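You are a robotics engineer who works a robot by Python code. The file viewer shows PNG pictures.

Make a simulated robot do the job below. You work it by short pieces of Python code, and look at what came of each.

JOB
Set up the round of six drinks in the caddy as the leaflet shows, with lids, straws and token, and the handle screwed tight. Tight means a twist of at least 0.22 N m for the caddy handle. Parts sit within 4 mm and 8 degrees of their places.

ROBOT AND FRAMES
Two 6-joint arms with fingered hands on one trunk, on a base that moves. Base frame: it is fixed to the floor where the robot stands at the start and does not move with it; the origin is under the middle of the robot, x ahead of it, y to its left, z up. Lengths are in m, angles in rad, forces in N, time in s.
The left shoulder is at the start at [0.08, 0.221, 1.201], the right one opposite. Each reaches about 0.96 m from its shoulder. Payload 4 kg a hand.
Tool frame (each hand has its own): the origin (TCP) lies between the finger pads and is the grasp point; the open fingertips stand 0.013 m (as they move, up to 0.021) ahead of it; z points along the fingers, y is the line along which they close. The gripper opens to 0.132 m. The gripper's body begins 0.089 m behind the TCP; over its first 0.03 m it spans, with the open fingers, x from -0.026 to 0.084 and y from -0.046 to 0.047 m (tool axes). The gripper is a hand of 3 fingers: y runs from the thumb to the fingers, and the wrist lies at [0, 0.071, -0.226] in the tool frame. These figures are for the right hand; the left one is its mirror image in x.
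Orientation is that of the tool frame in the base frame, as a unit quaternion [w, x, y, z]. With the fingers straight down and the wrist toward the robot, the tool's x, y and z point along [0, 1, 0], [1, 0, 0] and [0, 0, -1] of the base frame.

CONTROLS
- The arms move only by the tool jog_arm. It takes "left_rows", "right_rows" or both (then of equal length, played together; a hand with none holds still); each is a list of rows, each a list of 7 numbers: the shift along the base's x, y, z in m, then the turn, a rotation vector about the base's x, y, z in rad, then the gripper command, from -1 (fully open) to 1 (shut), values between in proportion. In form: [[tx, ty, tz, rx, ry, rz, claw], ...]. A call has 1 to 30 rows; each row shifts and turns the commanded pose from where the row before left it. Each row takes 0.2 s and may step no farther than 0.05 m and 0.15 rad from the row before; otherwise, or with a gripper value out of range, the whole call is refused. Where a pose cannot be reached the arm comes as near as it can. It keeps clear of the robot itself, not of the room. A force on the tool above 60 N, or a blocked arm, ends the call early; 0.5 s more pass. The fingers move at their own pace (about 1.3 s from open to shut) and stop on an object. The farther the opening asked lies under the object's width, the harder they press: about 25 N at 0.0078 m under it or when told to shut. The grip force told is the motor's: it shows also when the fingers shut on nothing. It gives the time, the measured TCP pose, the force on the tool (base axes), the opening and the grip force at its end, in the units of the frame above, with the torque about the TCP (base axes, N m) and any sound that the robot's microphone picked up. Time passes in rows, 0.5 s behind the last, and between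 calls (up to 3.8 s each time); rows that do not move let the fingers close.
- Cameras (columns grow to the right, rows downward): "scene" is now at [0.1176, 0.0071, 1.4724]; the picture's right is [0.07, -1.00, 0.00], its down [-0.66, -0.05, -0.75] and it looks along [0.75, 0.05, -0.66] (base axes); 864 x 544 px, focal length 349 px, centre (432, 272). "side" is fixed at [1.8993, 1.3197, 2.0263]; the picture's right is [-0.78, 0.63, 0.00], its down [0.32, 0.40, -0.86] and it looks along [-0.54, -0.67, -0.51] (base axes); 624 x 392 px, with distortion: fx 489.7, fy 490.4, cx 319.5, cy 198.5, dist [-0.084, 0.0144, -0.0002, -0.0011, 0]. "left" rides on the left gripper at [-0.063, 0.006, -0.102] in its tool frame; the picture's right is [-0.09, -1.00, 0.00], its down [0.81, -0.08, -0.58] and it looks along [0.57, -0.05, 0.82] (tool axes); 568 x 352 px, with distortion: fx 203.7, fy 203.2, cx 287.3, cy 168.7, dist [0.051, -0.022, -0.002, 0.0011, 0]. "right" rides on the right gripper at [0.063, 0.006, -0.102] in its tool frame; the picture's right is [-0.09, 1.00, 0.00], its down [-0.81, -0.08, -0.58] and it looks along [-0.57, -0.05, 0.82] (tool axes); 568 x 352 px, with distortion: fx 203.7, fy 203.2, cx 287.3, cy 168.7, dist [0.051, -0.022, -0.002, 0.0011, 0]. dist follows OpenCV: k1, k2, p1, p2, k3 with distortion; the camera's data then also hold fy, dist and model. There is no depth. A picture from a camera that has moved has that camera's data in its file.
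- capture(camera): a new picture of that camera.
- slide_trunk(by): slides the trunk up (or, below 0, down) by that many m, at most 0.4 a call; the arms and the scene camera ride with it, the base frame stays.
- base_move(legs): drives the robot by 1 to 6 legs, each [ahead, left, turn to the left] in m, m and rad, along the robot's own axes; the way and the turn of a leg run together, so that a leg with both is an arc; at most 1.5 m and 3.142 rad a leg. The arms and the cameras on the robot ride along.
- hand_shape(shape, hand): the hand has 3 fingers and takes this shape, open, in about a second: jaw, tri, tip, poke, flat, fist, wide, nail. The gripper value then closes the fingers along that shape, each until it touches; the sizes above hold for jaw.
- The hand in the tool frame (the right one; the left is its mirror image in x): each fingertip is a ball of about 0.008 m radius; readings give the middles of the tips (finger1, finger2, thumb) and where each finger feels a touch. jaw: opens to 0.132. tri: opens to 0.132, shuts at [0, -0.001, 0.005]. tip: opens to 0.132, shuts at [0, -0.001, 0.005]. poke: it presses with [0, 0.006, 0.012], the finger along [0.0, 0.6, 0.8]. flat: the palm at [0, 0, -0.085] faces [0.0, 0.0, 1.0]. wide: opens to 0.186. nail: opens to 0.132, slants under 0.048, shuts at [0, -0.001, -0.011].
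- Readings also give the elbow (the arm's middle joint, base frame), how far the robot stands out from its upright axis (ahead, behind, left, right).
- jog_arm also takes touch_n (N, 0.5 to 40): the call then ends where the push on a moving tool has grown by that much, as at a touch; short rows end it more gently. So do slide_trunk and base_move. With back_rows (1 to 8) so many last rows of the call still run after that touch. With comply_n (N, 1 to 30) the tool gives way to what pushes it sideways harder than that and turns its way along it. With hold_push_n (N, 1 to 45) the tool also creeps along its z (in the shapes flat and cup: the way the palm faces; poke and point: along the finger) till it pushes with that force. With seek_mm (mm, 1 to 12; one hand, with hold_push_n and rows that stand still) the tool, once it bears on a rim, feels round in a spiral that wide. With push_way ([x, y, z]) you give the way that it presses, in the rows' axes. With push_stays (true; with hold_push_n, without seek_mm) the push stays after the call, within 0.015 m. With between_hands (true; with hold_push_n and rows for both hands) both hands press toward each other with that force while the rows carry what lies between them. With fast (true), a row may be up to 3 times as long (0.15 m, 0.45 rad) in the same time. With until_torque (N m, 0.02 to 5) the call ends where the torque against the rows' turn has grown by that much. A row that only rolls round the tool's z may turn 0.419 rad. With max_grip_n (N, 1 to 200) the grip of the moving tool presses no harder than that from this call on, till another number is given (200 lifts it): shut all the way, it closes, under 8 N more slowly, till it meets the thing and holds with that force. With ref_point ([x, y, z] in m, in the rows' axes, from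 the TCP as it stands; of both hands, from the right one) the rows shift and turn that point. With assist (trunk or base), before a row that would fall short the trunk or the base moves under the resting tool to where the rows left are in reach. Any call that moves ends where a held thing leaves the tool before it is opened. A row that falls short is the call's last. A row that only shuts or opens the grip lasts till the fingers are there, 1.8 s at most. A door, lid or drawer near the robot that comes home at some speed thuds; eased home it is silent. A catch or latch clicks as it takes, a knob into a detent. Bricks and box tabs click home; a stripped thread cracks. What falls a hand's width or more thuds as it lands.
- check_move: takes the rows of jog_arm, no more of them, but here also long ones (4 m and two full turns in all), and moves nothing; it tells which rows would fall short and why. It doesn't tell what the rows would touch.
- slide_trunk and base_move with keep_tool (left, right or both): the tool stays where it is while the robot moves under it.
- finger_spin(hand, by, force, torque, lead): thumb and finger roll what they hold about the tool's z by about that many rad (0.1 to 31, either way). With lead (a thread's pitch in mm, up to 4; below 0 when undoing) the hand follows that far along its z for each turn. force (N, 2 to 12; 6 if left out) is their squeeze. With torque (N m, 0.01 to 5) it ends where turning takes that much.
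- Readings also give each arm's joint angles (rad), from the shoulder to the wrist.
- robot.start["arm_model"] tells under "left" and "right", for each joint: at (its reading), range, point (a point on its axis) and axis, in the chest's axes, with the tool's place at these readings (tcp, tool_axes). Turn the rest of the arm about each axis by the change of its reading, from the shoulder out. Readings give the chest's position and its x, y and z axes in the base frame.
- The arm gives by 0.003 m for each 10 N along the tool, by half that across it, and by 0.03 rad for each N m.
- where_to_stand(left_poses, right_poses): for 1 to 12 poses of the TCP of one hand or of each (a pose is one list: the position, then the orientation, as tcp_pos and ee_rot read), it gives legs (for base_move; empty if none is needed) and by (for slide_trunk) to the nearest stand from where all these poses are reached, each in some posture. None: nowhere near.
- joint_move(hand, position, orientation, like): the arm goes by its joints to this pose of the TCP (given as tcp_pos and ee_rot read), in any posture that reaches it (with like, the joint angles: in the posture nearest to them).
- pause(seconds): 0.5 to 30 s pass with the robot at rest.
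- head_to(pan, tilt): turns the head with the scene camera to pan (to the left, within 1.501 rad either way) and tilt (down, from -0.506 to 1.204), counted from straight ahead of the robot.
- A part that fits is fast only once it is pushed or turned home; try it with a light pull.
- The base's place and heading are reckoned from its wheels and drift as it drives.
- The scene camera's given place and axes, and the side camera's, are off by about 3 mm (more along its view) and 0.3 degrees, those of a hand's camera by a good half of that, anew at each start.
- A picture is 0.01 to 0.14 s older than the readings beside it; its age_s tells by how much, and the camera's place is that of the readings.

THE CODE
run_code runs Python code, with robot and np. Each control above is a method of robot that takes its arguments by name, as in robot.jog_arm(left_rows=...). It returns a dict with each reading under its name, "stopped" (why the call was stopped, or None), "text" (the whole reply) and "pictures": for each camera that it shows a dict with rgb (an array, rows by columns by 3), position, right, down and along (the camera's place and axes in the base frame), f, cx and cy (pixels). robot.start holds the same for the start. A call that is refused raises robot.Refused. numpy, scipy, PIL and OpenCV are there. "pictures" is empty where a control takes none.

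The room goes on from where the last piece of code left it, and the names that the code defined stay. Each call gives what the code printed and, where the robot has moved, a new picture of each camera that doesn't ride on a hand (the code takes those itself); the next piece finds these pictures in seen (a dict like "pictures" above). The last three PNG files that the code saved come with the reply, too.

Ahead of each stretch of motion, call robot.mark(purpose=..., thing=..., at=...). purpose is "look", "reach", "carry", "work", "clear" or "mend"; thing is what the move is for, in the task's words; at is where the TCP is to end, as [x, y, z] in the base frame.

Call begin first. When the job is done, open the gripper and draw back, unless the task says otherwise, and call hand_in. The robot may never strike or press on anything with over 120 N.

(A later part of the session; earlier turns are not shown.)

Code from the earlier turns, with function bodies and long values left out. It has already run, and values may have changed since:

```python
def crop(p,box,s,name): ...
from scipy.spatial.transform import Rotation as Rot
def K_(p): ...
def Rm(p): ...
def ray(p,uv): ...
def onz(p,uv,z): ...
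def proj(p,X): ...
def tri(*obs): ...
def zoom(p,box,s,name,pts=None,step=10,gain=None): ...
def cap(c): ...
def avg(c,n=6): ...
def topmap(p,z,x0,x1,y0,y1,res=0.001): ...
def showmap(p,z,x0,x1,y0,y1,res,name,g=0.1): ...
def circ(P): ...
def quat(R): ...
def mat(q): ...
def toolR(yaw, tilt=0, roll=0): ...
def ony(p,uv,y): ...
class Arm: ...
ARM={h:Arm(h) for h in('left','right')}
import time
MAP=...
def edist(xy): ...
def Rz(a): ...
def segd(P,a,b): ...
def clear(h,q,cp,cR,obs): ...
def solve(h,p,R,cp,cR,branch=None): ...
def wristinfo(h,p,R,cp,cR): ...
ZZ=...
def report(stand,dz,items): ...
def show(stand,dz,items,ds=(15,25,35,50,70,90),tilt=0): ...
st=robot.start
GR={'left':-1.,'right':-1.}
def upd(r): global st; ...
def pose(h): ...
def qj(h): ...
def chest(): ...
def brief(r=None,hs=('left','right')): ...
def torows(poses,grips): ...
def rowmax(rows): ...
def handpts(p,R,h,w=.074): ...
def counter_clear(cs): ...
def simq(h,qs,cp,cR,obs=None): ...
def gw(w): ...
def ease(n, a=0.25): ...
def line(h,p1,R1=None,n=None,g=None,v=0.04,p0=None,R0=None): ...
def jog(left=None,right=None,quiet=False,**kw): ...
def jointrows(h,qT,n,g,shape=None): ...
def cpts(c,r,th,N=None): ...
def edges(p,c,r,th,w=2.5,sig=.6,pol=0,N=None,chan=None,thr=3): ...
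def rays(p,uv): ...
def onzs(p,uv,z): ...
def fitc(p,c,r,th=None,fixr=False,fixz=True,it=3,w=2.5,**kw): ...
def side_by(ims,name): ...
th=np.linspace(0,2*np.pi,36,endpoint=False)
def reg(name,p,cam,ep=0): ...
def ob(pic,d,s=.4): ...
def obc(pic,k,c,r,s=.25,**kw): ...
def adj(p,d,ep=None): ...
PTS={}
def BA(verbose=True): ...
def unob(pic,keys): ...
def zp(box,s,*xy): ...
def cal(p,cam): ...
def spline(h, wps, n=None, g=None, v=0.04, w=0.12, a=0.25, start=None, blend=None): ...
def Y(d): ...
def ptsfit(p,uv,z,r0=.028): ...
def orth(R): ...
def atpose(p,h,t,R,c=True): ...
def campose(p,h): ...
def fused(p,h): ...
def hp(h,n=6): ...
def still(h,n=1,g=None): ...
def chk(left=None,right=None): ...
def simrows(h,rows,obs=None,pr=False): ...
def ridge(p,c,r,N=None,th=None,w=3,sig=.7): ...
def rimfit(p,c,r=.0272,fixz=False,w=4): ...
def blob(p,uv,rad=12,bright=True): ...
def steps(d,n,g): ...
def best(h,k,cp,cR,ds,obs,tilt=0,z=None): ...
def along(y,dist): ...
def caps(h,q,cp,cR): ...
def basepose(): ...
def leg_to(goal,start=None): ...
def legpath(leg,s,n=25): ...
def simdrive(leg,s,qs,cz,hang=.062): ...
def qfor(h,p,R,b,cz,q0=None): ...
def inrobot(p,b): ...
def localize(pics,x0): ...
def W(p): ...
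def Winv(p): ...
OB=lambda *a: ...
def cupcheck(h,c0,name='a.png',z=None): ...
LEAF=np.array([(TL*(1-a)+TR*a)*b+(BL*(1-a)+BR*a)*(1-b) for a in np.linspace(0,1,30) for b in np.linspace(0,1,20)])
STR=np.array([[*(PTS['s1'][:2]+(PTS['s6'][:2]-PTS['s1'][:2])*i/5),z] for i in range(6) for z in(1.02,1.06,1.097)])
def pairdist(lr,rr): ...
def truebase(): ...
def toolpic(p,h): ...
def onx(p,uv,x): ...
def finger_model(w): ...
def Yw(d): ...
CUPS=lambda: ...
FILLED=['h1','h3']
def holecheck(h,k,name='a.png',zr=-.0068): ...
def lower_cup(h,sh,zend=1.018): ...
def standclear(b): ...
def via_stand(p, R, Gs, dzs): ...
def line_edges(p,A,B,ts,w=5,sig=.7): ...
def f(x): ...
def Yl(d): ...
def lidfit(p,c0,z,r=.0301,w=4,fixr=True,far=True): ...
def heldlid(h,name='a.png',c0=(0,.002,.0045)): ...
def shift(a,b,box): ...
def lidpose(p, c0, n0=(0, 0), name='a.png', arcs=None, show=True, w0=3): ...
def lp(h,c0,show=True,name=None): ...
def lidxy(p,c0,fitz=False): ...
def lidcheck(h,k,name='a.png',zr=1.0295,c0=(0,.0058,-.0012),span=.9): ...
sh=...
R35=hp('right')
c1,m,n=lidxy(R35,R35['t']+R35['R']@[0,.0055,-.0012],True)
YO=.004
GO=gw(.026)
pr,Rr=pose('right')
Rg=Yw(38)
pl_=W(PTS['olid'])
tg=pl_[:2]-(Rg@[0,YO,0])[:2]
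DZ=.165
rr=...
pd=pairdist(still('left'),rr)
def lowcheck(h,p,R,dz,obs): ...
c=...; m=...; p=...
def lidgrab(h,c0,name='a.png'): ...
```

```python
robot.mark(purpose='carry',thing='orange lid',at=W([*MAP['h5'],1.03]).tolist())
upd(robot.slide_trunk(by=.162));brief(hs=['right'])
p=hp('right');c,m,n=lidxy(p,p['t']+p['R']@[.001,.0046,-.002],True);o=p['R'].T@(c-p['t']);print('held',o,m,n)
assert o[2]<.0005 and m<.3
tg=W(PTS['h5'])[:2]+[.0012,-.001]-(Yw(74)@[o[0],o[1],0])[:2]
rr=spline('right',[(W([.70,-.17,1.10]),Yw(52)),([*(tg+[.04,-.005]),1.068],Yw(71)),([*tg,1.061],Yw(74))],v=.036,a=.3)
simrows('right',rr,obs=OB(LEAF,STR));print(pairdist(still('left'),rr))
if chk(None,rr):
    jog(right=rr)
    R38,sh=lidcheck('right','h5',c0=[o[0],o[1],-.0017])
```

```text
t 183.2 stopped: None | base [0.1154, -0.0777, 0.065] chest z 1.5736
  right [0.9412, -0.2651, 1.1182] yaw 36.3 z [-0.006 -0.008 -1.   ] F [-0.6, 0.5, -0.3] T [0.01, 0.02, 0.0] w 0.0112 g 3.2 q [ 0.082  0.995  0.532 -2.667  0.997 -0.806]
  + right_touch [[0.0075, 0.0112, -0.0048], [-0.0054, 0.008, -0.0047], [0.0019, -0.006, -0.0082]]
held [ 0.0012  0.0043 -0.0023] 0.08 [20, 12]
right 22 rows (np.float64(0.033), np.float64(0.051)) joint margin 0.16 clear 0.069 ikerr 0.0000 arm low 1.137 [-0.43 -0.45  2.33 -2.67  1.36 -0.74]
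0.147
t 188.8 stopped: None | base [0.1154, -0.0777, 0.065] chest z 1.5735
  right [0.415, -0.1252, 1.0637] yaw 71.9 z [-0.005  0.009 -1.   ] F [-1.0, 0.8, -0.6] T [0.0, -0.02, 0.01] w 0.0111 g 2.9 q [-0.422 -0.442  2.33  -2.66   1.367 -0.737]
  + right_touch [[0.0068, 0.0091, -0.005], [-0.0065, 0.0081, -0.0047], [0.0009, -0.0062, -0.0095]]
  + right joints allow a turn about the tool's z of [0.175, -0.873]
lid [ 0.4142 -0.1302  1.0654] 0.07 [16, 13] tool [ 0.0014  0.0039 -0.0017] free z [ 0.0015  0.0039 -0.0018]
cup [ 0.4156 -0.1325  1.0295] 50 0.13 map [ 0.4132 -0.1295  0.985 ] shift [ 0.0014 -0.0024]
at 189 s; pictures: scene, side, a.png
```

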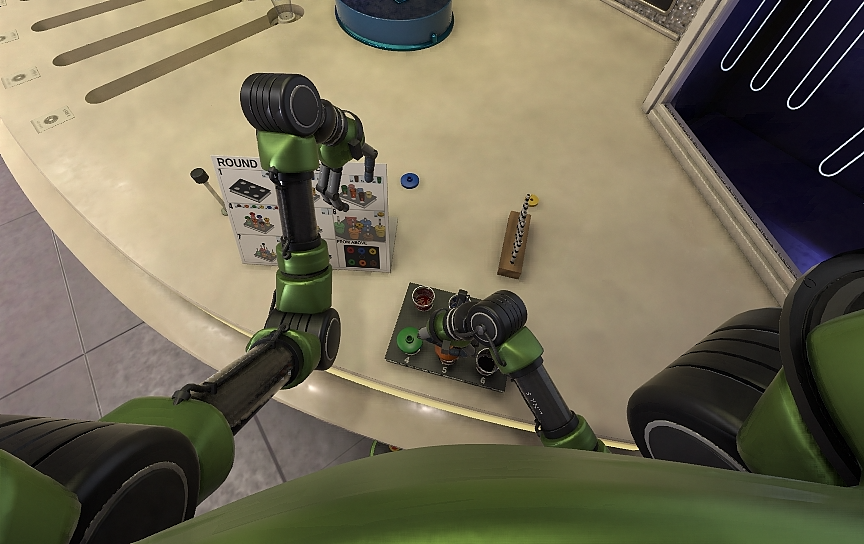

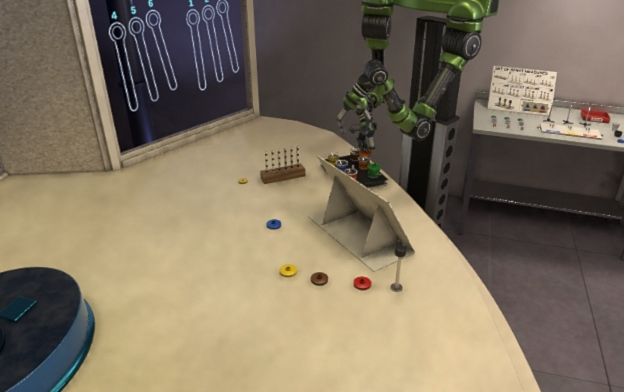

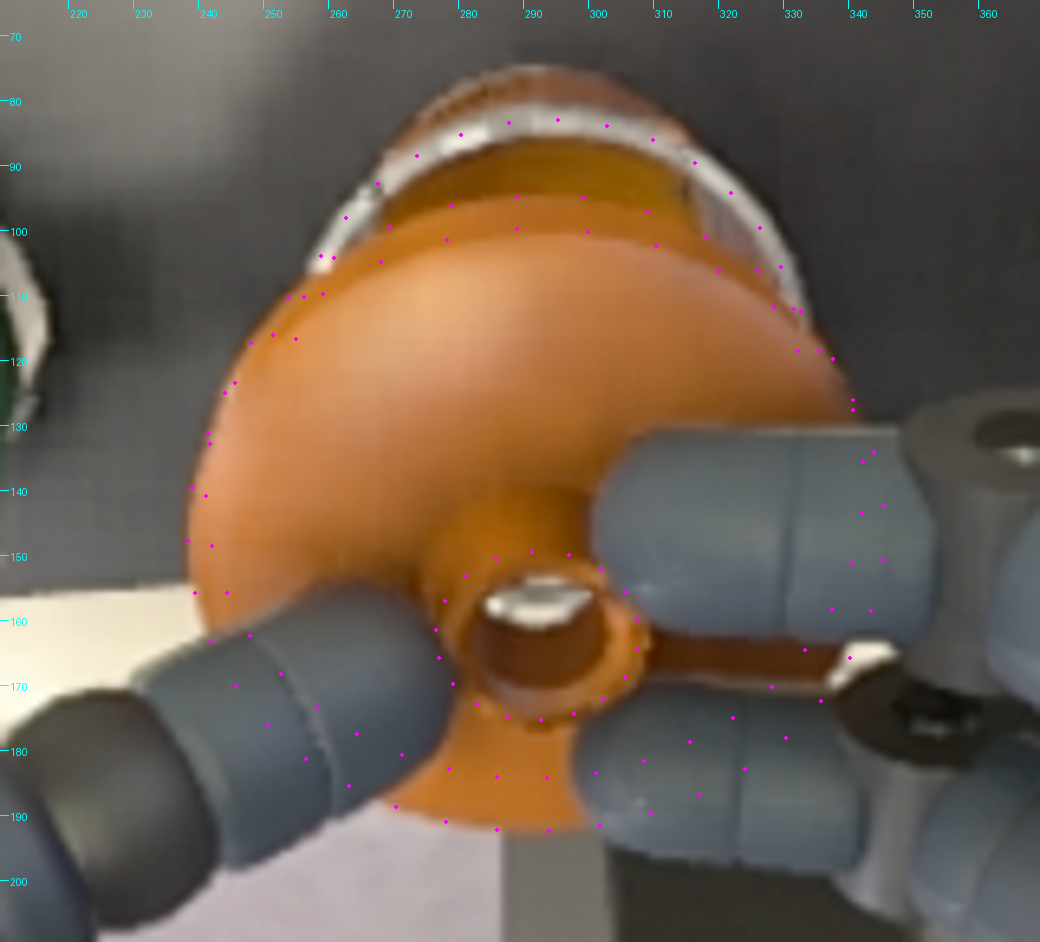

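```python
def lidpress(h,sh,name='a.png'):
    z=pose(h)[0][2];r=jog(**{h:steps([sh[0],sh[1],-(z-1.047)],2,1.)+steps([0,0,-.021],6,1.)},touch_n=3.5)
    p=hp(h);c1,m,n=lidxy(p,p['t']+p['R']@[0,.005,-.0015],True);print('lid',c1,m,n,p['R'].T@(c1-p['t']),'heard',r.get('heard'))
    zoom(p,(210,65,370,210),5,name,gain=.7);return r
lidpress('right',sh)
for b in([.165,.02,.25],[.17,.03,.3],[.16,.0,.3],[.16,.02,.4],[.175,.03,.2]):
    b=np.array(b);print(b,standclear(b),[(dz,best('right','blid',np.r_[b[:2],1.2022+dz],Rz(b[2]),(32,42),np.r_[LEAF,STR,CUPS()],z=.958)) for dz in(.12,.17)])
    q,e=qfor('right',[*MAP['h2'],1.06],Y(np.degrees(np.arctan2(*(np.array(MAP['h2'])-b[:2]-Rz(b[2])[:2,:2]@[.077,-.222])[::-1]))+32),b,1.575);print('    h2',q.round(2),round(e,4),'elbow',ARM['right'].fk(q)[2][2].round(3))
```

```text
t 191.3 stopped: stopped in row 8 (right hand): the force on the tool changed by as much as was asked; the commanded pose now lies on the row's line, as far along as the tool got | base [0.1154, -0.0777, 0.065] chest z 1.5734
  right [0.4173, -0.1278, 1.0313] yaw 71.9 z [ 0.001  0.008 -1.   ] F [-0.9, -0.3, 0.5] T [0.04, 0.03, 0.02] w 0.0115 g 3.0 q [-0.408 -0.459  2.244 -2.644  1.278 -0.803]
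  + right_touch [[0.007, 0.0108, -0.0051], [-0.0072, 0.0075, -0.0041], [-0.0018, -0.0061, -0.0108]]
  + right joints allow a turn about the tool's z of [0.175, -1.047]
  + heard snap
  + stopped in row 8 (right hand) the force on the tool changed by as much as was asked; the commanded pose now lies on the row's line, as far along as the tool got
lid [ 0.4164 -0.1329  1.0337] 0.07 [17, 12] [ 0.0015  0.0043 -0.0031] heard snap
[0.165 0.02  0.25 ] (np.float64(0.062), np.float64(0.056)) [(0.12, [(32, np.float64(0.701), 0.073, 0.13, 10), (42, np.float64(0.709), 0.08, 0.24, 10)]), (0.17, [(32, np.float64(0.712), 0.07, 0.17, 10)])]
    h2 [ 0.38 -0.45  2.32 -2.68  1.34 -0.72] 0.0 elbow [-0.042 -0.173 -0.354]
[0.17 0.03 0.3 ] (np.float64(0.059), np.float64(0.048)) [(0.12, [(32, np.float64(0.684), 0.055, 0.12, 9), (42, np.float64(0.692), 0.069, 0.22, 9)]), (0.17, [(32, np.float64(0.696), 0.069, 0.14, 9), (42, np.float64(0.703), 0.075, 0.25, 9)])]
    h2 [ 0.51 -0.5   2.35 -2.67  1.33 -0.75] 0.0 elbow [-0.049 -0.151 -0.348]
[0.16 0.   0.3 ] (np.float64(0.06), np.float64(0.05)) [(0.12, [(32, np.float64(0.699), 0.077, 0.13, 12), (42, np.float64(0.707), 0.084, 0.24, 12)]), (0.17, [(32, np.float64(0.711), 0.074, 0.16, 12)])]
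    h2 [ 0.38 -0.46  2.33 -2.68  1.34 -0.73] 0.0 elbow [-0.046 -0.172 -0.353]
[0.16 0.02 0.4 ] (np.float64(0.066), np.float64(0.044)) [(0.12, [(32, np.float64(0.675), 0.044, 0.12, 9), (42, np.float64(0.683), 0.057, 0.22, 9)]), (0.17, [(32, np.float64(0.687), 0.068, 0.14, 9), (42, np.float64(0.695), 0.075, 0.24, 9)])]
    h2 [ 0.64 -0.52  2.36 -2.67  1.33 -0.76] 0.0 elbow [-0.045 -0.13  -0.344]
[0.175 0.03  0.2  ] (np.float64(0.057), np.float64(0.054)) [(0.12, [(32, np.float64(0.7), 0.072, 0.13, 10), (42, np.float64(0.708), 0.079, 0.24, 10)]), (0.17, [(32, np.float64(0.712), 0.07, 0.17, 10)])]
    h2 [ 0.35 -0.45  2.32 -2.68  1.34 -0.72] 0.0 elbow [-0.044 -0.177 -0.354]
at 191 s; pictures: scene, side, a.png
```

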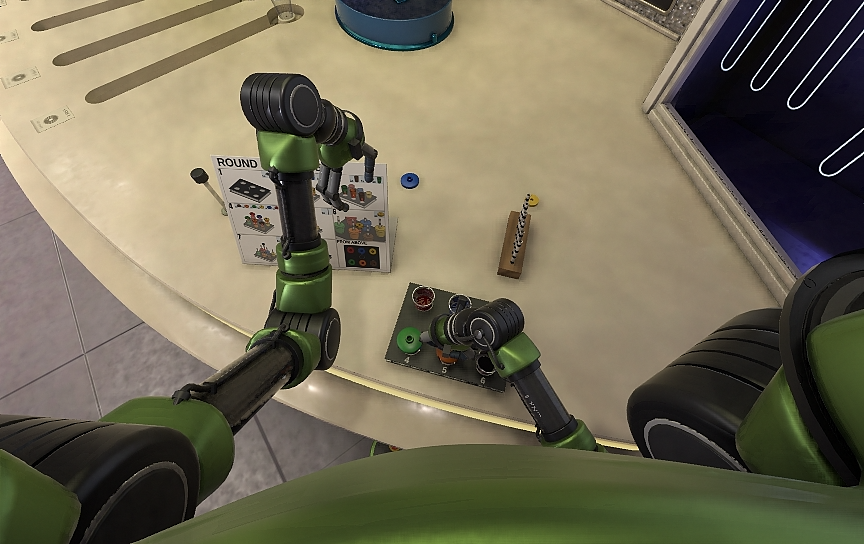

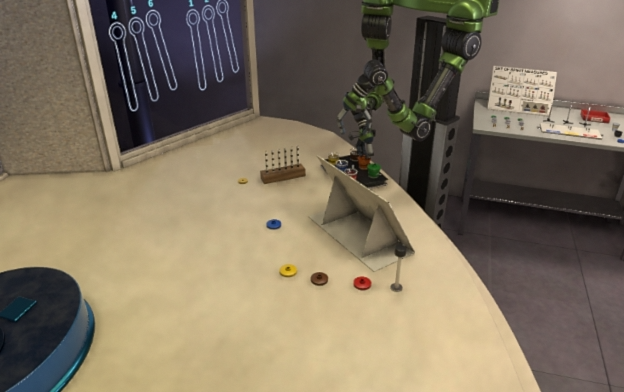

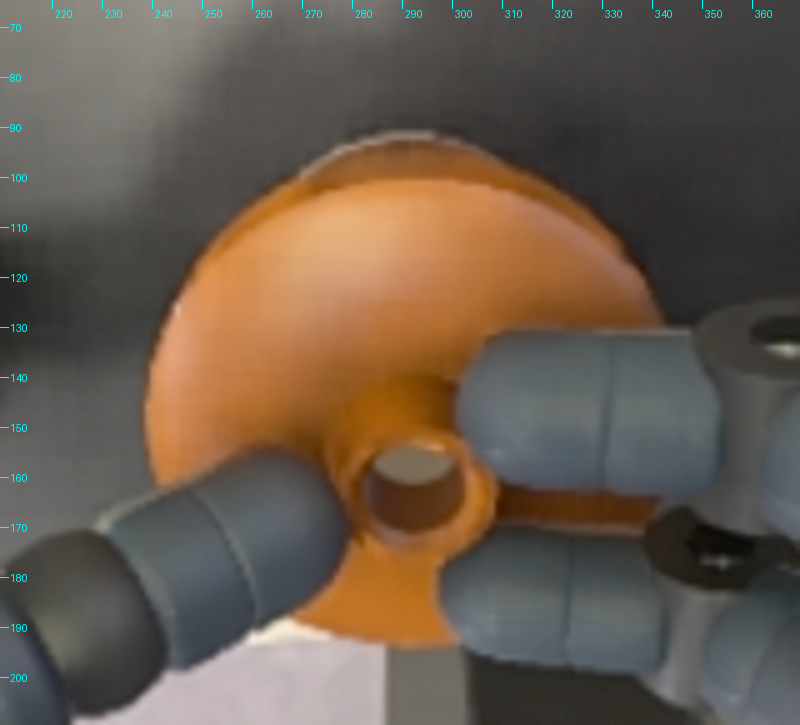

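```python
for k in('rlid','brlid','ylid','blid'):ZZ[k]=.958
MAP['handle']=tuple(((PTS['knob']+PTS['hfoot'])/2)[:2].round(4));ZZ['handle']=1.108
HAND=np.array([[MAP['handle'][0]+.019*np.cos(a),MAP['handle'][1]+.019*np.sin(a),z] for z in (1.05,1.09,1.117) for a in np.arange(0,6.2,.785)])
t0=time.time();RES={}
for ye in np.arange(.55,1.06,.025):
  for dh in(-.6,-.45,-.3,-.15,0,.15,.3,.45,.6):
    xy,a=along(ye,.175+.06*abs(dh));cR=Rz(a+dh)
    for dz in(.15,.2,.25,.3,.35):
        cp=np.r_[xy,1.2022+dz];o={}
        for h in('left','right'):
          for k in('ylid','brlid','rlid','handle'):
            b=[x for x in best(h,k,cp,cR,(31,) if h=='right' else (20,45),LEAF if k=='handle' else np.r_[LEAF,HAND]) if x[1]<.706]
            if b:o[h[0]+k]=max(b,key=lambda x:x[2])
        RES[(round(ye,3),dh,dz)]=o
print(time.time()-t0)
for pair in[('lylid','rrlid'),('lylid','rbrlid'),('lbrlid','rrlid'),('lrlid','rylid'),('lrlid','rbrlid'),('lhandle','rbrlid'),('lhandle','rrlid'),('lhandle','rylid'),('lylid','rhandle'),('lylid',)*2,('lbrlid',)*2,('lrlid',)*2,('rylid',)*2,('rbrlid',)*2,('rrlid',)*2]:
    c=[(min(o[pair[0]][2],o[pair[1]][2]),k,o[pair[0]],o[pair[1]]) for k,o in RES.items() if pair[0] in o and pair[1] in o]
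    c.sort(key=lambda x:-x[0]);print(pair);[print('    ',str(x).replace('np.float64','')) for x in c[:2]]
```

```text
12.710002899169922
('lylid', 'rrlid')
     (0.011, ((0.775), -0.6, 0.15), (20, (0.7), 0.037, 0.3, -63), (31, (0.632), 0.011, 0.1, -27))
     (0.01, ((0.75), -0.6, 0.15), (45, (0.705), 0.041, 0.6, -61), (31, (0.635), 0.01, 0.1, -24))
('lylid', 'rbrlid')
     (-0.029, ((0.625), -0.3, 0.15), (45, (0.7), 0.006, 0.66, -52), (31, (0.704), -0.029, 0.14, -14))
     (-0.03, ((0.575), -0.15, 0.2), (20, (0.705), 0.028, 0.34, -49), (31, (0.692), -0.03, 0.14, -9))
('lbrlid', 'rrlid')
     (0.021, ((0.925), -0.6, 0.2), (20, (0.698), 0.102, 0.33, -77), (31, (0.654), 0.021, 0.12, -44))
     (0.018, ((0.9), -0.6, 0.2), (45, (0.697), 0.101, 0.69, -75), (31, (0.65), 0.018, 0.12, -41))
('lrlid', 'rylid')
     (0.01, ((0.85), 0.3, 0.2), (20, (0.7), 0.033, 0.33, -74), (31, (0.678), 0.01, 0.13, -45))
     (0.007, ((0.775), 0.6, 0.15), (20, (0.705), 0.029, 0.31, -64), (31, (0.624), 0.007, 0.1, -41))
('lrlid', 'rbrlid')
     (0.036, ((0.925), -0.15, 0.3), (20, (0.704), 0.037, 0.41, -85), (31, (0.705), 0.036, 0.21, -46))
     (0.027, ((0.9), -0.15, 0.3), (45, (0.7), 0.046, 0.65, -83), (31, (0.7), 0.027, 0.2, -43))
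('lhandle', 'rbrlid')
     (0.054, ((0.975), 0.15, 0.35), (20, (0.685), 0.07, 0.31, -92), (31, (0.691), 0.054, 0.21, -54))
     (0.05, ((0.95), 0, 0.35), (20, (0.63), 0.07, 0.26, -92), (31, (0.7), 0.05, 0.23, -50))
('lhandle', 'rrlid')
     (0.027, ((0.975), -0.3, 0.35), (20, (0.606), 0.07, 0.25, -96), (31, (0.656), 0.027, 0.18, -51))
     (0.027, ((0.975), -0.15, 0.35), (20, (0.631), 0.07, 0.26, -95), (31, (0.622), 0.027, 0.16, -52))
('lhandle', 'rylid')
     (0.044, ((0.925), 0.6, 0.25), (20, (0.698), 0.07, 0.28, -80), (31, (0.703), 0.044, 0.17, -57))
     (0.034, ((0.9), 0.45, 0.25), (20, (0.649), 0.07, 0.23, -81), (31, (0.698), 0.034, 0.17, -52))
('lylid', 'rhandle')
     (0.056, ((0.6), -0.6, 0.3), (45, (0.703), 0.056, 0.62, -47), (31, (0.597), 0.062, 0.1, -2))
     (0.056, ((0.65), -0.6, 0.3), (20, (0.7), 0.059, 0.4, -52), (31, (0.573), 0.056, 0.1, -7))
('lylid', 'lylid')
     (0.059, ((0.65), -0.6, 0.3), (20, (0.7), 0.059, 0.4, -52), (20, (0.7), 0.059, 0.4, -52))
     (0.058, ((0.675), -0.6, 0.25), (45, (0.704), 0.058, 0.61, -54), (45, (0.704), 0.058, 0.61, -54))
('lbrlid', 'lbrlid')
     (0.107, ((0.925), -0.6, 0.15), (45, (0.702), 0.107, 0.64, -77), (45, (0.702), 0.107, 0.64, -77))
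     (0.107, ((0.95), -0.6, 0.15), (20, (0.704), 0.107, 0.31, -79), (20, (0.704), 0.107, 0.31, -79))
('lrlid', 'lrlid')
     (0.048, ((0.975), -0.6, 0.15), (45, (0.631), 0.048, 0.55, -88), (45, (0.631), 0.048, 0.55, -88))
     (0.048, ((0.975), -0.6, 0.2), (45, (0.646), 0.048, 0.65, -88), (45, (0.646), 0.048, 0.65, -88))
('rylid', 'rylid')
     (0.044, ((0.925), 0.6, 0.25), (31, (0.703), 0.044, 0.17, -57), (31, (0.703), 0.044, 0.17, -57))
     (0.034, ((0.9), 0.45, 0.25), (31, (0.698), 0.034, 0.17, -52), (31, (0.698), 0.034, 0.17, -52))
('rbrlid', 'rbrlid')
     (0.066, ((1.025), 0.3, 0.35), (31, (0.7), 0.066, 0.23, -62), (31, (0.7), 0.066, 0.23, -62))
     (0.066, ((1.025), 0.6, 0.35), (31, (0.693), 0.066, 0.22, -67), (31, (0.693), 0.066, 0.22, -67))
('rrlid', 'rrlid')
     (0.027, ((0.975), -0.3, 0.35), (31, (0.656), 0.027, 0.18, -51), (31, (0.656), 0.027, 0.18, -51))
     (0.027, ((0.975), -0.15, 0.35), (31, (0.622), 0.027, 0.16, -52), (31, (0.622), 0.027, 0.16, -52))
at 191 s; pictures: none, as the robot has not moved
```

```python
import inspect
from PIL import Image
ps=avg('scene');pd=avg('side')
Image.fromarray(ps['rgb'].astype(np.uint8)).resize((1296,816),Image.LANCZOS).save('a.png')
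Image.fromarray(pd['rgb'].astype(np.uint8)).resize((1248,784),Image.LANCZOS).save('b.png')
print(pose('right'),pose('left'),qj('right'),qj('left'),chest(),GR,GO)
print(MAP,ZZ)
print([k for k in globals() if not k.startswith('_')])
```

```text
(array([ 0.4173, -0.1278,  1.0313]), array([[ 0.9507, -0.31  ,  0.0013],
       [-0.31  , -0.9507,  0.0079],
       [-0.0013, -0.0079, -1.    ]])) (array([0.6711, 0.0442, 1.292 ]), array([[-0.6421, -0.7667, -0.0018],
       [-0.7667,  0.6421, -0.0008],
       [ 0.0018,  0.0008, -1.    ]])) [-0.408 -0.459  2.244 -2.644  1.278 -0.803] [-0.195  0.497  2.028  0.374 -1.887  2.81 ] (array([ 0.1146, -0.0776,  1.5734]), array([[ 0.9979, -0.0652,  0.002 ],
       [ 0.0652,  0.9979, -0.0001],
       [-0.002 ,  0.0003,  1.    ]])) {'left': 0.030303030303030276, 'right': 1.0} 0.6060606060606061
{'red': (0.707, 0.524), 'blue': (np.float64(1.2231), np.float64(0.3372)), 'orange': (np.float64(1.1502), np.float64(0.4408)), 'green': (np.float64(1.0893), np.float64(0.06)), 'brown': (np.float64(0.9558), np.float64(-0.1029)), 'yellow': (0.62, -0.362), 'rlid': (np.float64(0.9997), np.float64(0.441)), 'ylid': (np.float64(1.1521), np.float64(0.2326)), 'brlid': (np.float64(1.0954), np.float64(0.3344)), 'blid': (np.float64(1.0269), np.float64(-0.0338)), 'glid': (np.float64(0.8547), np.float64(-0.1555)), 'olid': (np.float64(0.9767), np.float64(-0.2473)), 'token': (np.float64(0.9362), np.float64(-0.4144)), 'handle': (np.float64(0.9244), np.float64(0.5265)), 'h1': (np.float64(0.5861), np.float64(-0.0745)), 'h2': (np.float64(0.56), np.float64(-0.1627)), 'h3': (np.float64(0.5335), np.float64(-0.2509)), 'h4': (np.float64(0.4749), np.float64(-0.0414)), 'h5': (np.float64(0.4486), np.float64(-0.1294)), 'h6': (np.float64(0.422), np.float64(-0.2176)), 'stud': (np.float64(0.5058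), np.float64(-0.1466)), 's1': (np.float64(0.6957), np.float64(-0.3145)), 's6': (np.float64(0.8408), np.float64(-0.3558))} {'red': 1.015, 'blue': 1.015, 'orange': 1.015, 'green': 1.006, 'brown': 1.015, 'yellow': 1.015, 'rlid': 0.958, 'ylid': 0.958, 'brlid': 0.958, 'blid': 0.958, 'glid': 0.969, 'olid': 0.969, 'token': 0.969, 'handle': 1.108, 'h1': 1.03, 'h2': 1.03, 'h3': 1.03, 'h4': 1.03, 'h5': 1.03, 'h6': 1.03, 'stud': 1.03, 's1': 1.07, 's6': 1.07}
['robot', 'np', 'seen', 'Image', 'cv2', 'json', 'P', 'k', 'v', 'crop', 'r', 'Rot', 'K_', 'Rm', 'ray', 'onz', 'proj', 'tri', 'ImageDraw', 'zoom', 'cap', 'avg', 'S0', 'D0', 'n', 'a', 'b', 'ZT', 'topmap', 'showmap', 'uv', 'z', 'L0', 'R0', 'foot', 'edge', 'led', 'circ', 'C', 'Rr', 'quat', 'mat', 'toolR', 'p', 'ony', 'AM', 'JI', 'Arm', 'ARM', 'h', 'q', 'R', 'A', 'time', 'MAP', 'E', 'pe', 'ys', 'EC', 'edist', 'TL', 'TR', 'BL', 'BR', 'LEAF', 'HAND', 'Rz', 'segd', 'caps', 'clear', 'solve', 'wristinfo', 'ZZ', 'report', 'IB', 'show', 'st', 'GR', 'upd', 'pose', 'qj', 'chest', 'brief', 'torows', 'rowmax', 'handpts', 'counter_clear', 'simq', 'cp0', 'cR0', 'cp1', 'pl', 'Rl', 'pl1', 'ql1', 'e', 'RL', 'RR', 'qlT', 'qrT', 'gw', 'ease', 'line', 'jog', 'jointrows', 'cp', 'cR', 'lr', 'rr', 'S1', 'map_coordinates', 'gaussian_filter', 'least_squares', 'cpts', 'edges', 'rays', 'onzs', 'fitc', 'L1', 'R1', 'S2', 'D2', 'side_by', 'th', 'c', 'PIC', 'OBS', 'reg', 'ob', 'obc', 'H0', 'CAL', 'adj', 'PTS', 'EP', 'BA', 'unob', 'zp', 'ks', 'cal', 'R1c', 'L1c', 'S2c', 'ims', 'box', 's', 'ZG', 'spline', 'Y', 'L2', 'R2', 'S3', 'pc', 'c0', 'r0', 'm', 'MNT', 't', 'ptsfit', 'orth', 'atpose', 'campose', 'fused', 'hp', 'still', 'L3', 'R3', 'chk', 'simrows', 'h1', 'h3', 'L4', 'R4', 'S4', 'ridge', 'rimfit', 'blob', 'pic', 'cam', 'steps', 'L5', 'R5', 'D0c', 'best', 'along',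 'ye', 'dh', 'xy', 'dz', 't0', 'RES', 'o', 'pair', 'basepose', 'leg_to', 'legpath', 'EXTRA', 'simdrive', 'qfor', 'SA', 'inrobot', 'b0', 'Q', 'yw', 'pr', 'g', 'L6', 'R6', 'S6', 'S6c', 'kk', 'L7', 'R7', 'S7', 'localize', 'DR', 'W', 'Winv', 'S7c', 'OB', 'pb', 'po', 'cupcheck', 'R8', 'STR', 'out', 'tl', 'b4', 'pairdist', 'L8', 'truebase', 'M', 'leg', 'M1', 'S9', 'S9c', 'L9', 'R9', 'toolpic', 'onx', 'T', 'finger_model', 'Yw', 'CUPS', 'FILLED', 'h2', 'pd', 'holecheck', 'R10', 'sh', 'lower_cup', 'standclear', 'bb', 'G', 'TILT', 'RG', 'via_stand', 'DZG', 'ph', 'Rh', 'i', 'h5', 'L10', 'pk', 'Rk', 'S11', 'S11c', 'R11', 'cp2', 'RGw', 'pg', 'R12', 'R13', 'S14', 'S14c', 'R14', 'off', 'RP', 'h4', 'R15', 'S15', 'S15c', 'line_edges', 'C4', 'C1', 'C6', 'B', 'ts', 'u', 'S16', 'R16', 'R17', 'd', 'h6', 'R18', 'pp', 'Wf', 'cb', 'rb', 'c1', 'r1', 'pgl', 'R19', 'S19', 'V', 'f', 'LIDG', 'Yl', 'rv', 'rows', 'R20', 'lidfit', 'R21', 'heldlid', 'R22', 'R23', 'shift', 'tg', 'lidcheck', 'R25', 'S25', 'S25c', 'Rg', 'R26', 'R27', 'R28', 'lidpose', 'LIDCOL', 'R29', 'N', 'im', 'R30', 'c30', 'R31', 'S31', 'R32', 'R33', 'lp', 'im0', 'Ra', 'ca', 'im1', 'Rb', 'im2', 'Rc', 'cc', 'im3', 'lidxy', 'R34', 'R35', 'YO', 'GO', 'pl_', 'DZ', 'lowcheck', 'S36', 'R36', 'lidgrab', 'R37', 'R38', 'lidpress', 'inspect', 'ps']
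at 191 s; pictures: a.png, b.png
```

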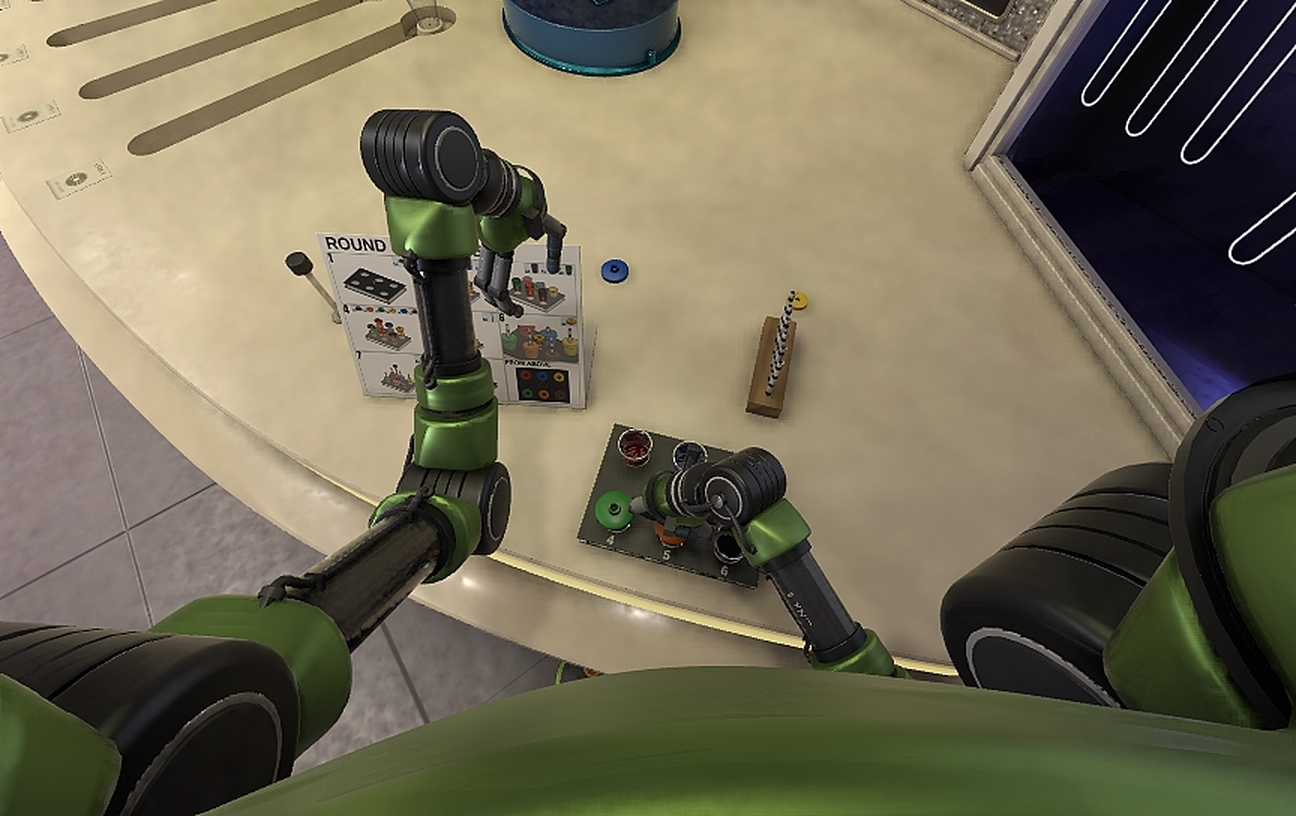

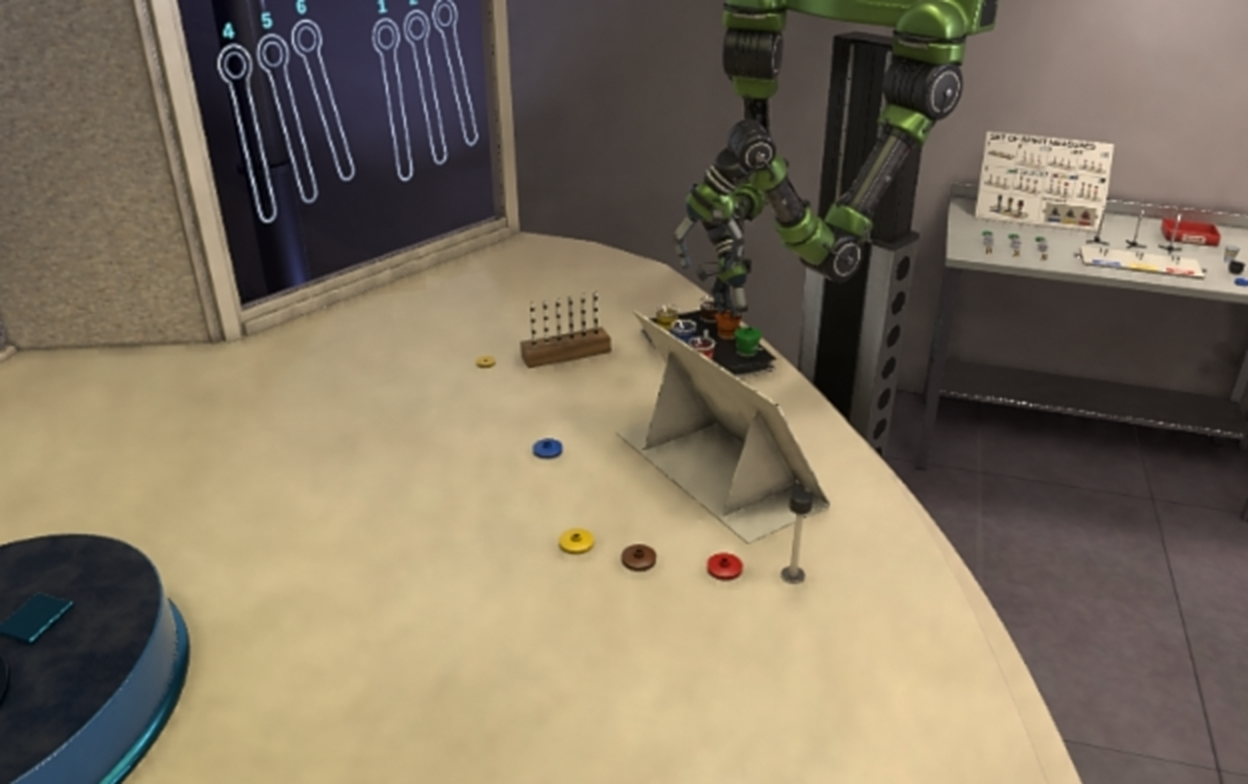

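```python
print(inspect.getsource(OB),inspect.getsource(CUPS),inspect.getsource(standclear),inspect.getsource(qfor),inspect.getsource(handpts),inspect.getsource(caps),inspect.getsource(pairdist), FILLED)
obs=OB(LEAF,STR,HAND,CUPS())
print('true base',truebase())
for M2 in [(0.165,0.02,0.25),(0.16,0.01,0.28),(0.165,0.03,0.22),(0.17,0.05,0.18)]:
  for dz in (.12,.15,.18):
    cp=np.r_[M2[:2],1.2022+dz];cR=Rz(M2[2]);ZZ['blid']=.959
    print(M2,dz,np.round(standclear(np.array(M2)),3),best('right','blid',cp,cR,[20,28,35,45],obs))
  cp=np.r_[M2[:2],1.574]
  print('   h2',best('right','h2',cp,cR,[28,40,55,70,85],OB(LEAF,STR),z=1.065))
```

```text
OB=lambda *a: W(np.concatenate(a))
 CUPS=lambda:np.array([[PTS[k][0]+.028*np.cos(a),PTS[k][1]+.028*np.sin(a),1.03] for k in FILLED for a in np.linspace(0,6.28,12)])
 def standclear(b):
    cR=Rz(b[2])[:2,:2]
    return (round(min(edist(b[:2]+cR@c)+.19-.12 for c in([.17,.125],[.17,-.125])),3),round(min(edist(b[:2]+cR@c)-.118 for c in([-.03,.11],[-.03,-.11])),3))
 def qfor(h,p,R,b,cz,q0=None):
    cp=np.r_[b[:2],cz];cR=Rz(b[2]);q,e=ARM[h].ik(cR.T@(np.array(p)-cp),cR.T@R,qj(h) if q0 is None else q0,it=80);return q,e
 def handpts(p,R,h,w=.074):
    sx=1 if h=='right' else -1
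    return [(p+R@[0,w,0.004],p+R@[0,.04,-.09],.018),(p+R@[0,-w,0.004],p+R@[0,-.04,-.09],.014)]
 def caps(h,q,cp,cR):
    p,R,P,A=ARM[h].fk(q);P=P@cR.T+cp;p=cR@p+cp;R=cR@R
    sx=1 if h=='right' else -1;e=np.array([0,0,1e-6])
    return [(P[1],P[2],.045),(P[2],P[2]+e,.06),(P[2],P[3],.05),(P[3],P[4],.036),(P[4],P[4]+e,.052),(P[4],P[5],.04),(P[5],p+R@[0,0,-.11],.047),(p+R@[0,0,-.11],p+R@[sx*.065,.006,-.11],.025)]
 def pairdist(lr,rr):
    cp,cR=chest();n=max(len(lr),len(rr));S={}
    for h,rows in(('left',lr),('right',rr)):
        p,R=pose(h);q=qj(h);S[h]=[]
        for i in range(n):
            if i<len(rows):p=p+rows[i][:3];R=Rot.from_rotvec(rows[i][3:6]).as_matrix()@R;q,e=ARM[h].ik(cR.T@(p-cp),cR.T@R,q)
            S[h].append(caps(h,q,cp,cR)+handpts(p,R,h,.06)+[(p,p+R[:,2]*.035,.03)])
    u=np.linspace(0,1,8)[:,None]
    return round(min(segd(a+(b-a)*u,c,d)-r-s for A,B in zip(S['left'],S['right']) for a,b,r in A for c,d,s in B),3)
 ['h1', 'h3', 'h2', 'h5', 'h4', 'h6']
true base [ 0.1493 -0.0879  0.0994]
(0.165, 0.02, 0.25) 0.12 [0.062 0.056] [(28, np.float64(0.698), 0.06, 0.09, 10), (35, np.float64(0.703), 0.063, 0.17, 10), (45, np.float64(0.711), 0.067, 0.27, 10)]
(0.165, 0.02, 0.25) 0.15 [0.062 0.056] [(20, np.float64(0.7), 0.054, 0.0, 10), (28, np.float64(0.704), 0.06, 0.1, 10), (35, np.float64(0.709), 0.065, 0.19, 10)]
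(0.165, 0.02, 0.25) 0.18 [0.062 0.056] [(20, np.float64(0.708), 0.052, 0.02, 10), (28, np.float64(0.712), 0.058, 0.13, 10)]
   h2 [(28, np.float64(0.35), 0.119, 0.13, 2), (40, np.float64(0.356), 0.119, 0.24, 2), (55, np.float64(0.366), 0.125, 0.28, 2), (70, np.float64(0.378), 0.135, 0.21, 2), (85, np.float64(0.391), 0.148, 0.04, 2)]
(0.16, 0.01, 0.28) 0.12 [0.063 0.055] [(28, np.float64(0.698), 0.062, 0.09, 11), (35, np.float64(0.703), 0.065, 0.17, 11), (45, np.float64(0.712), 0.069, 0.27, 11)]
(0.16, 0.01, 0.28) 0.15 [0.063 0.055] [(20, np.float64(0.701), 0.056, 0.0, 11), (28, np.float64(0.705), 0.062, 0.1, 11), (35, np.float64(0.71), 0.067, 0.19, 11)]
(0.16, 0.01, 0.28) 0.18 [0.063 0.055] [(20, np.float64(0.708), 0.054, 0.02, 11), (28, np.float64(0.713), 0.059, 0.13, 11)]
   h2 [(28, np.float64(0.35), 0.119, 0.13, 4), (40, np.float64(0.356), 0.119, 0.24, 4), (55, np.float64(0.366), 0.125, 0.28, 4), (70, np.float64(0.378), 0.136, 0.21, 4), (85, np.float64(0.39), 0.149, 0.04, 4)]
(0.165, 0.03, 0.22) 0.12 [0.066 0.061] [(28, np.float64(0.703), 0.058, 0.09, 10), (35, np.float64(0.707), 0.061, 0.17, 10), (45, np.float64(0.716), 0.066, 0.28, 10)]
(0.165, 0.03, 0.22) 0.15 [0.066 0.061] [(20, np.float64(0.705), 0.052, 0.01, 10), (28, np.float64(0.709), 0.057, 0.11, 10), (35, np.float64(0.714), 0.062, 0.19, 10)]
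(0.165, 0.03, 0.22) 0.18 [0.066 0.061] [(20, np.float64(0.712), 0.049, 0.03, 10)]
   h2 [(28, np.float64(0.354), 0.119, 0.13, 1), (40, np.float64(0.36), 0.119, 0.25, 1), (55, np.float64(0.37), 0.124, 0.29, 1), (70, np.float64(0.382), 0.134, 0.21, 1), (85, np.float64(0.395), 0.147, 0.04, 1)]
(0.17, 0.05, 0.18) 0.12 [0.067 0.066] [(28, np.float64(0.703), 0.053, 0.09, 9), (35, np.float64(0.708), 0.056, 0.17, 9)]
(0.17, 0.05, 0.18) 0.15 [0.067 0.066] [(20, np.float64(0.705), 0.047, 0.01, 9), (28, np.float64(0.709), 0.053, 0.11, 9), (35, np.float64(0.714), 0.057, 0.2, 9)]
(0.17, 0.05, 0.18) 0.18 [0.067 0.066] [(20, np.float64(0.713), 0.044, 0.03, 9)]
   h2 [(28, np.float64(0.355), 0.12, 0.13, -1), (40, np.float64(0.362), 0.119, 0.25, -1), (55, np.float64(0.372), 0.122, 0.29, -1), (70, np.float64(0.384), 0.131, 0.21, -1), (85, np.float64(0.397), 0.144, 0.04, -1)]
at 191 s; pictures: none, as the robot has not moved
```

```python
M2=np.array([.168,.018,.25]);DZ=.232
Rg=Y(42);pg=np.r_[MAP['blid'],.975]-Rg@[0,YO,0]
ph,Rh=via_stand(pg,Rg,M2,-DZ);print(ph,Rot.from_matrix(Rh@Y(0).T).as_rotvec()*57.3)
p0,R0=pose('right')
rr=spline('right',[(p0+[0,0,.09],None),((p0+ph)/2*[1,1,0]+[0,0,1.2],Rot.from_rotvec(Rot.from_matrix(Rh@R0.T).as_rotvec()*.6).as_matrix()@R0),(ph,Rh)],g=GO,v=.045,blend=.06)
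simrows('right',rr,obs)
b=basepose();pl,Rl=pose('left')
plT=np.r_[b[:2]+Rz(b[2])[:2,:2]@[.50,.14],1.32]
lr=spline('left',[(plT,None)],n=8)
simrows('left',lr,obs);print(pairdist(lr,rr))
cp,cR=chest();qr,_=ARM['right'].ik(cR.T@(ph-cp),cR.T@Rh,[-.1,.9,.8,-2.7,1.1,-.7],it=80);ql,_=ARM['left'].ik(cR.T@(plT-cp),cR.T@Rl,qj('left'),it=80)
leg=leg_to(M2,truebase());simdrive(leg,truebase(),{'left':ql,'right':qr},1.574,hang=.03)
cp2=np.r_[M2[:2],1.574-DZ];o2=np.r_[LEAF,STR,HAND,CUPS()]
print('low: left',clear('left',ql,cp2,Rz(M2[2]),o2),[round(min(a[2],b_[2])-r,3) for a,b_,r in caps('left',ql,cp2,Rz(M2[2]))],'right',clear('right',qr,cp2,Rz(M2[2]),o2),qr)
print(chk(lr,rr))
```

```text
[ 0.9535 -0.2845  1.207 ] [ 0.      0.     31.4026]
right 20 rows (np.float64(0.041), np.float64(0.06)) joint margin 0.12 clear -0.010 ikerr 0.0000 arm low 1.137 [ 0.11  1.05  0.67 -2.74  1.14 -0.65]
left 8 rows (np.float64(0.014), np.float64(0.0)) joint margin 0.00 clear 0.112 ikerr 0.0268 arm low 1.192 [-0.08  0.45  2.26  0.48 -2.01  2.84]
0.161
leg [0.037 0.101 0.151] centre-edge 0.189 base-foot 0.014 column-ledge 0.055 {'left': 0.181, 'right': 0.148}
low: left 0.15506906534983256 [np.float64(0.976), np.float64(0.961), np.float64(0.971), np.float64(1.068), np.float64(1.264), np.float64(1.225), np.float64(1.158), np.float64(1.18)] right 0.06835130569167339 [ 0.1052  1.0486  0.6708 -2.7398  1.1429 -0.6475]
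left hand would fall short: row 6, 7 (row 6: joint 5 at its end (1 is at the shoulder); short by 0.013 m and 0.0 rad; no clear posture reaches the last pose from here; it does with the base 0.0 m ahead and 0.1 to the left; it does with the tool turned by [-0.175, -0.192, 0.0] rad about the base axes; with assist the robot looks for a place from which the rows are in reach)
left fingertips at the last pose, as now bent (base frame): [[0.581, 0.129, 1.316], [0.566, 0.11, 1.316], [0.636, 0.067, 1.317]]
right fingertips at the last pose, as now bent (base frame): [[0.945, -0.303, 1.217], [0.936, -0.281, 1.217], [0.963, -0.278, 1.219]]
False
at 191 s; pictures: scene, side
```

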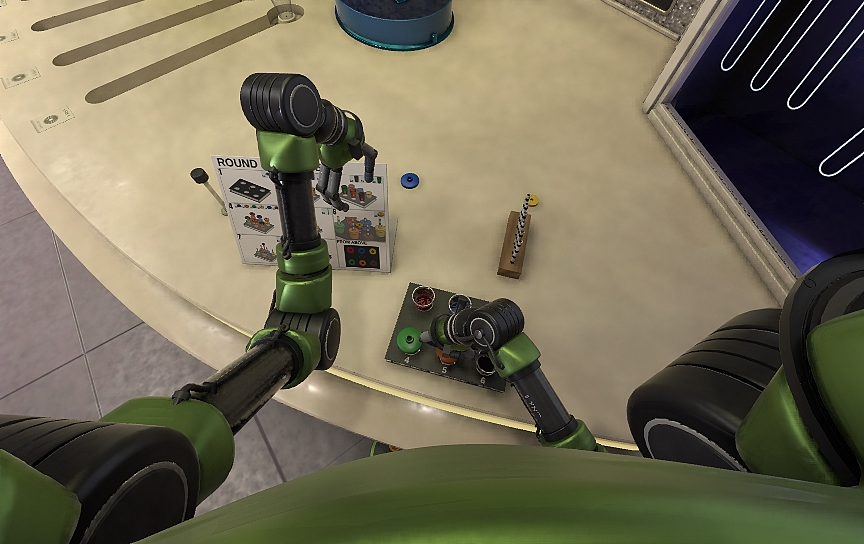

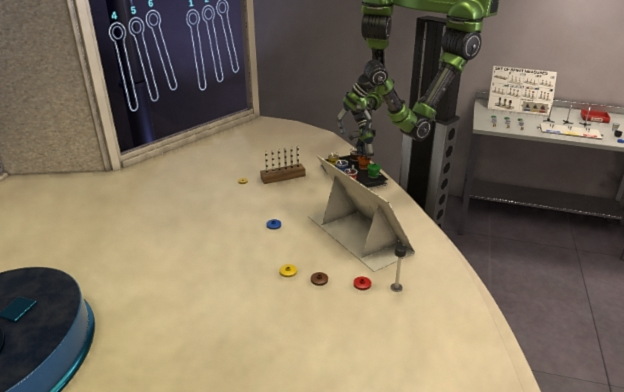

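```python
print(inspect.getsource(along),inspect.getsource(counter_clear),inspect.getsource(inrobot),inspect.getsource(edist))
xy,dh=along(.925,.184)[:2] if False else (None,None)
a=along(.925,.184);print(a)
```

```text
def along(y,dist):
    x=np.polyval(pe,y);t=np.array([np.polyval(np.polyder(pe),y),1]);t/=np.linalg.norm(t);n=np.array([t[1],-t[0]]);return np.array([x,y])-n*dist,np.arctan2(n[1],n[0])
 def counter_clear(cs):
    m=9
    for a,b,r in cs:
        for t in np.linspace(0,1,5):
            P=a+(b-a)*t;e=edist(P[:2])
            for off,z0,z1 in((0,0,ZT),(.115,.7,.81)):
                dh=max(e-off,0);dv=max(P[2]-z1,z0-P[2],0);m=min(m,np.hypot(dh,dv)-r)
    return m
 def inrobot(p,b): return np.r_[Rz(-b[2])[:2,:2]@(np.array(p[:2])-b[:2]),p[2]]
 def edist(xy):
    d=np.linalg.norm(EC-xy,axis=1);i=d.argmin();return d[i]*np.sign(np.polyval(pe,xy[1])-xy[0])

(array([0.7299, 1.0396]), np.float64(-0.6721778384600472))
at 191 s; pictures: none, as the robot has not moved
```

```python
xy,nh=along(.925,.184);T2=np.r_[xy,nh-.15];print('T2',T2,standclear(T2))
for k in('rlid','brlid','ylid','handle'):print(k,inrobot(np.r_[MAP[k],.96],T2))
print('left yaw now (robot frame)',np.degrees(np.arctan2(-Rl[1,1],-Rl[0,1])-b[2]),' needed at T2',-85-20-np.degrees(T2[2]))
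for pr_,yw in [((.563,.085,1.292),-43.7),((.56,.2,1.29),-45),((.56,.28,1.28),-45),((.54,.3,1.25),-45),((.58,.25,1.3),-50),((.56,.15,1.27),-50),((.54,.2,1.24),-50),((.53,.22,1.2),-50)]:
    q,e=ARM['left'].ik(np.array(pr_)-[0,0,1.574],Y(yw),qj('left'),it=80);cs=caps('left',q,cp2,Rz(M2[2]))
    pw=np.r_[M2[:2]+Rz(M2[2])[:2,:2]@pr_[:2],pr_[2]-DZ];Rw=Rz(M2[2])@Y(yw)
    print(pr_,yw,q.round(2),'e %.3f'%e,'clear %.3f'%min(segd(o2,a,c)-r for a,c,r in cs+handpts(pw,Rw,'left',.04)),'counter %.3f'%counter_clear(cs),pw.round(3),'elbow',cs[1][0].round(3))
```

```text
T2 [ 0.7299  1.0396 -0.8222] (np.float64(0.067), np.float64(0.081))
rlid [ 0.6221 -0.2098  0.96  ]
brlid [ 0.7654 -0.2122  0.96  ]
ylid [ 0.8786 -0.24    0.96  ]
handle [ 0.5083 -0.2067  0.96  ]
left yaw now (robot frame) -43.66971202004868  needed at T2 -57.892679847050516
(0.563, 0.085, 1.292) -43.7 [-0.2   0.49  2.02  0.37 -1.88  2.81] e 0.000 clear 0.023 counter 0.041 [0.692 0.24  1.06 ] elbow [0.4   0.262 1.031]
(0.56, 0.2, 1.29) -45 [ 0.07  0.47  2.05  0.55 -1.96  2.65] e 0.000 clear 0.059 counter 0.063 [0.661 0.35  1.058] elbow [0.383 0.315 1.027]
(0.56, 0.28, 1.28) -45 [ 0.25  0.48  2.    0.65 -1.98  2.53] e 0.000 clear 0.077 counter 0.085 [0.641 0.428 1.048] elbow [0.369 0.349 1.027]
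(0.54, 0.3, 1.25) -45 [ 0.31  0.39  2.03  0.66 -1.96  2.46] e 0.000 clear 0.084 counter 0.098 [0.617 0.442 1.018] elbow [0.341 0.345 1.011]
(0.58, 0.25, 1.3) -50 [ 0.18  0.55  1.94  0.66 -2.01  2.53] e 0.000 clear 0.063 counter 0.075 [0.668 0.404 1.068] elbow [0.396 0.346 1.043]
(0.56, 0.15, 1.27) -50 [-0.04  0.44  2.03  0.53 -1.91  2.63] e 0.000 clear 0.035 counter 0.055 [0.673 0.302 1.038] elbow [0.379 0.292 1.02 ]
(0.54, 0.2, 1.24) -50 [ 0.08  0.35  2.07  0.59 -1.9   2.53] e 0.000 clear 0.051 counter 0.070 [0.642 0.345 1.008] elbow [0.343 0.304 1.003]
(0.53, 0.22, 1.2) -50 [ 0.13  0.26  2.05  0.6  -1.84  2.44] e 0.000 clear 0.050 counter 0.068 [0.627 0.362 0.968] elbow [0.312 0.3   0.99 ]
at 191 s; pictures: none, as the robot has not moved
```

```python
plT=np.r_[b[:2]+Rz(b[2])[:2,:2]@[.565,.21],1.288]
lr=spline('left',[(plT,None)],n=10)
simrows('left',lr,obs);ok=chk(lr,rr);print(ok,pairdist(lr,rr))
assert ok
robot.mark(purpose='clear',thing='orange lid',at=[float(x) for x in p0+[0,0,.06]])
jog(right=still('right',1,GO),quiet=True)
robot.mark(purpose='reach',thing='blue lid',at=[float(x) for x in W(pg)])
jog(left=lr,right=rr)
r=upd(robot.base_move(legs=[leg_to(M2,truebase())]));brief(r,['right']);print(basepose(),truebase())
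S39=avg('scene');S39c=cal(S39,'scene')
ks=['c1','c3','c4','c6','studtop','blid','token']
print([k for k in PTS])
zoom(S39c,(380,150,640,420),4,'a.png',proj(S39c,W(np.array([PTS[k] for k in PTS]))),step=20)
```

```text
left 10 rows (np.float64(0.016), np.float64(0.0)) joint margin 0.06 clear 0.108 ikerr 0.0000 arm low 1.199 [ 0.09  0.48  2.03  0.55 -1.95  2.65]
True 0.168
t 198.1 stopped: None | base [0.1154, -0.0777, 0.065] chest z 1.5738
  left [0.6651, 0.1681, 1.2882] yaw -40.0 z [-0.002 -0.001 -1.   ] F [-0.1, 0.8, 0.7] T [0.04, -0.02, 0.01] w 0.0638 g 0.0 q [ 0.089  0.476  2.054  0.553 -1.963  2.656]
  right [0.9516, -0.2848, 1.2057] yaw 31.7 z [-0.003  0.002 -1.   ] F [-0.1, -0.3, -0.4] T [0.0, -0.02, -0.01] w 0.0263 g 0.1 q [ 0.11   1.018  0.74  -2.738  1.182 -0.641]
  + left joints allow a turn about the tool's z of [0.175, -0.524]
  + right joints allow a turn about the tool's z of [0.175, -0.349]
t 200.1 stopped: None | base [0.1298, 0.0268, 0.215] chest z 1.5745
  right [0.993, -0.0536, 1.2068] yaw 40.2 z [ 0. -0. -1.] F [0.2, 0.2, -1.0] T [0.0, 0.0, 0.01] w 0.0263 g 0.0 q [ 0.11   1.012  0.75  -2.744  1.185 -0.635]
[0.1298 0.0268 0.215 ] [0.16   0.017  0.2494]
['brlid', 'c1', 'c4', 'c6', 'glid', 'h1', 'h2', 'h3', 'h4', 'h5', 'h6', 'hfoot', 'knob', 'lBL', 'olid', 'red', 'rk1', 'rk2', 'rlid', 's1', 's2', 's3', 's4', 's6', 'studtop', 'yellow', 'c3', 'blid', 'blue', 'brown', 'green', 'lBR', 'lTL', 'lTR', 'orange', 'r1', 'r3', 'token', 'ylid']
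at 200 s; pictures: scene, side, a.png
```

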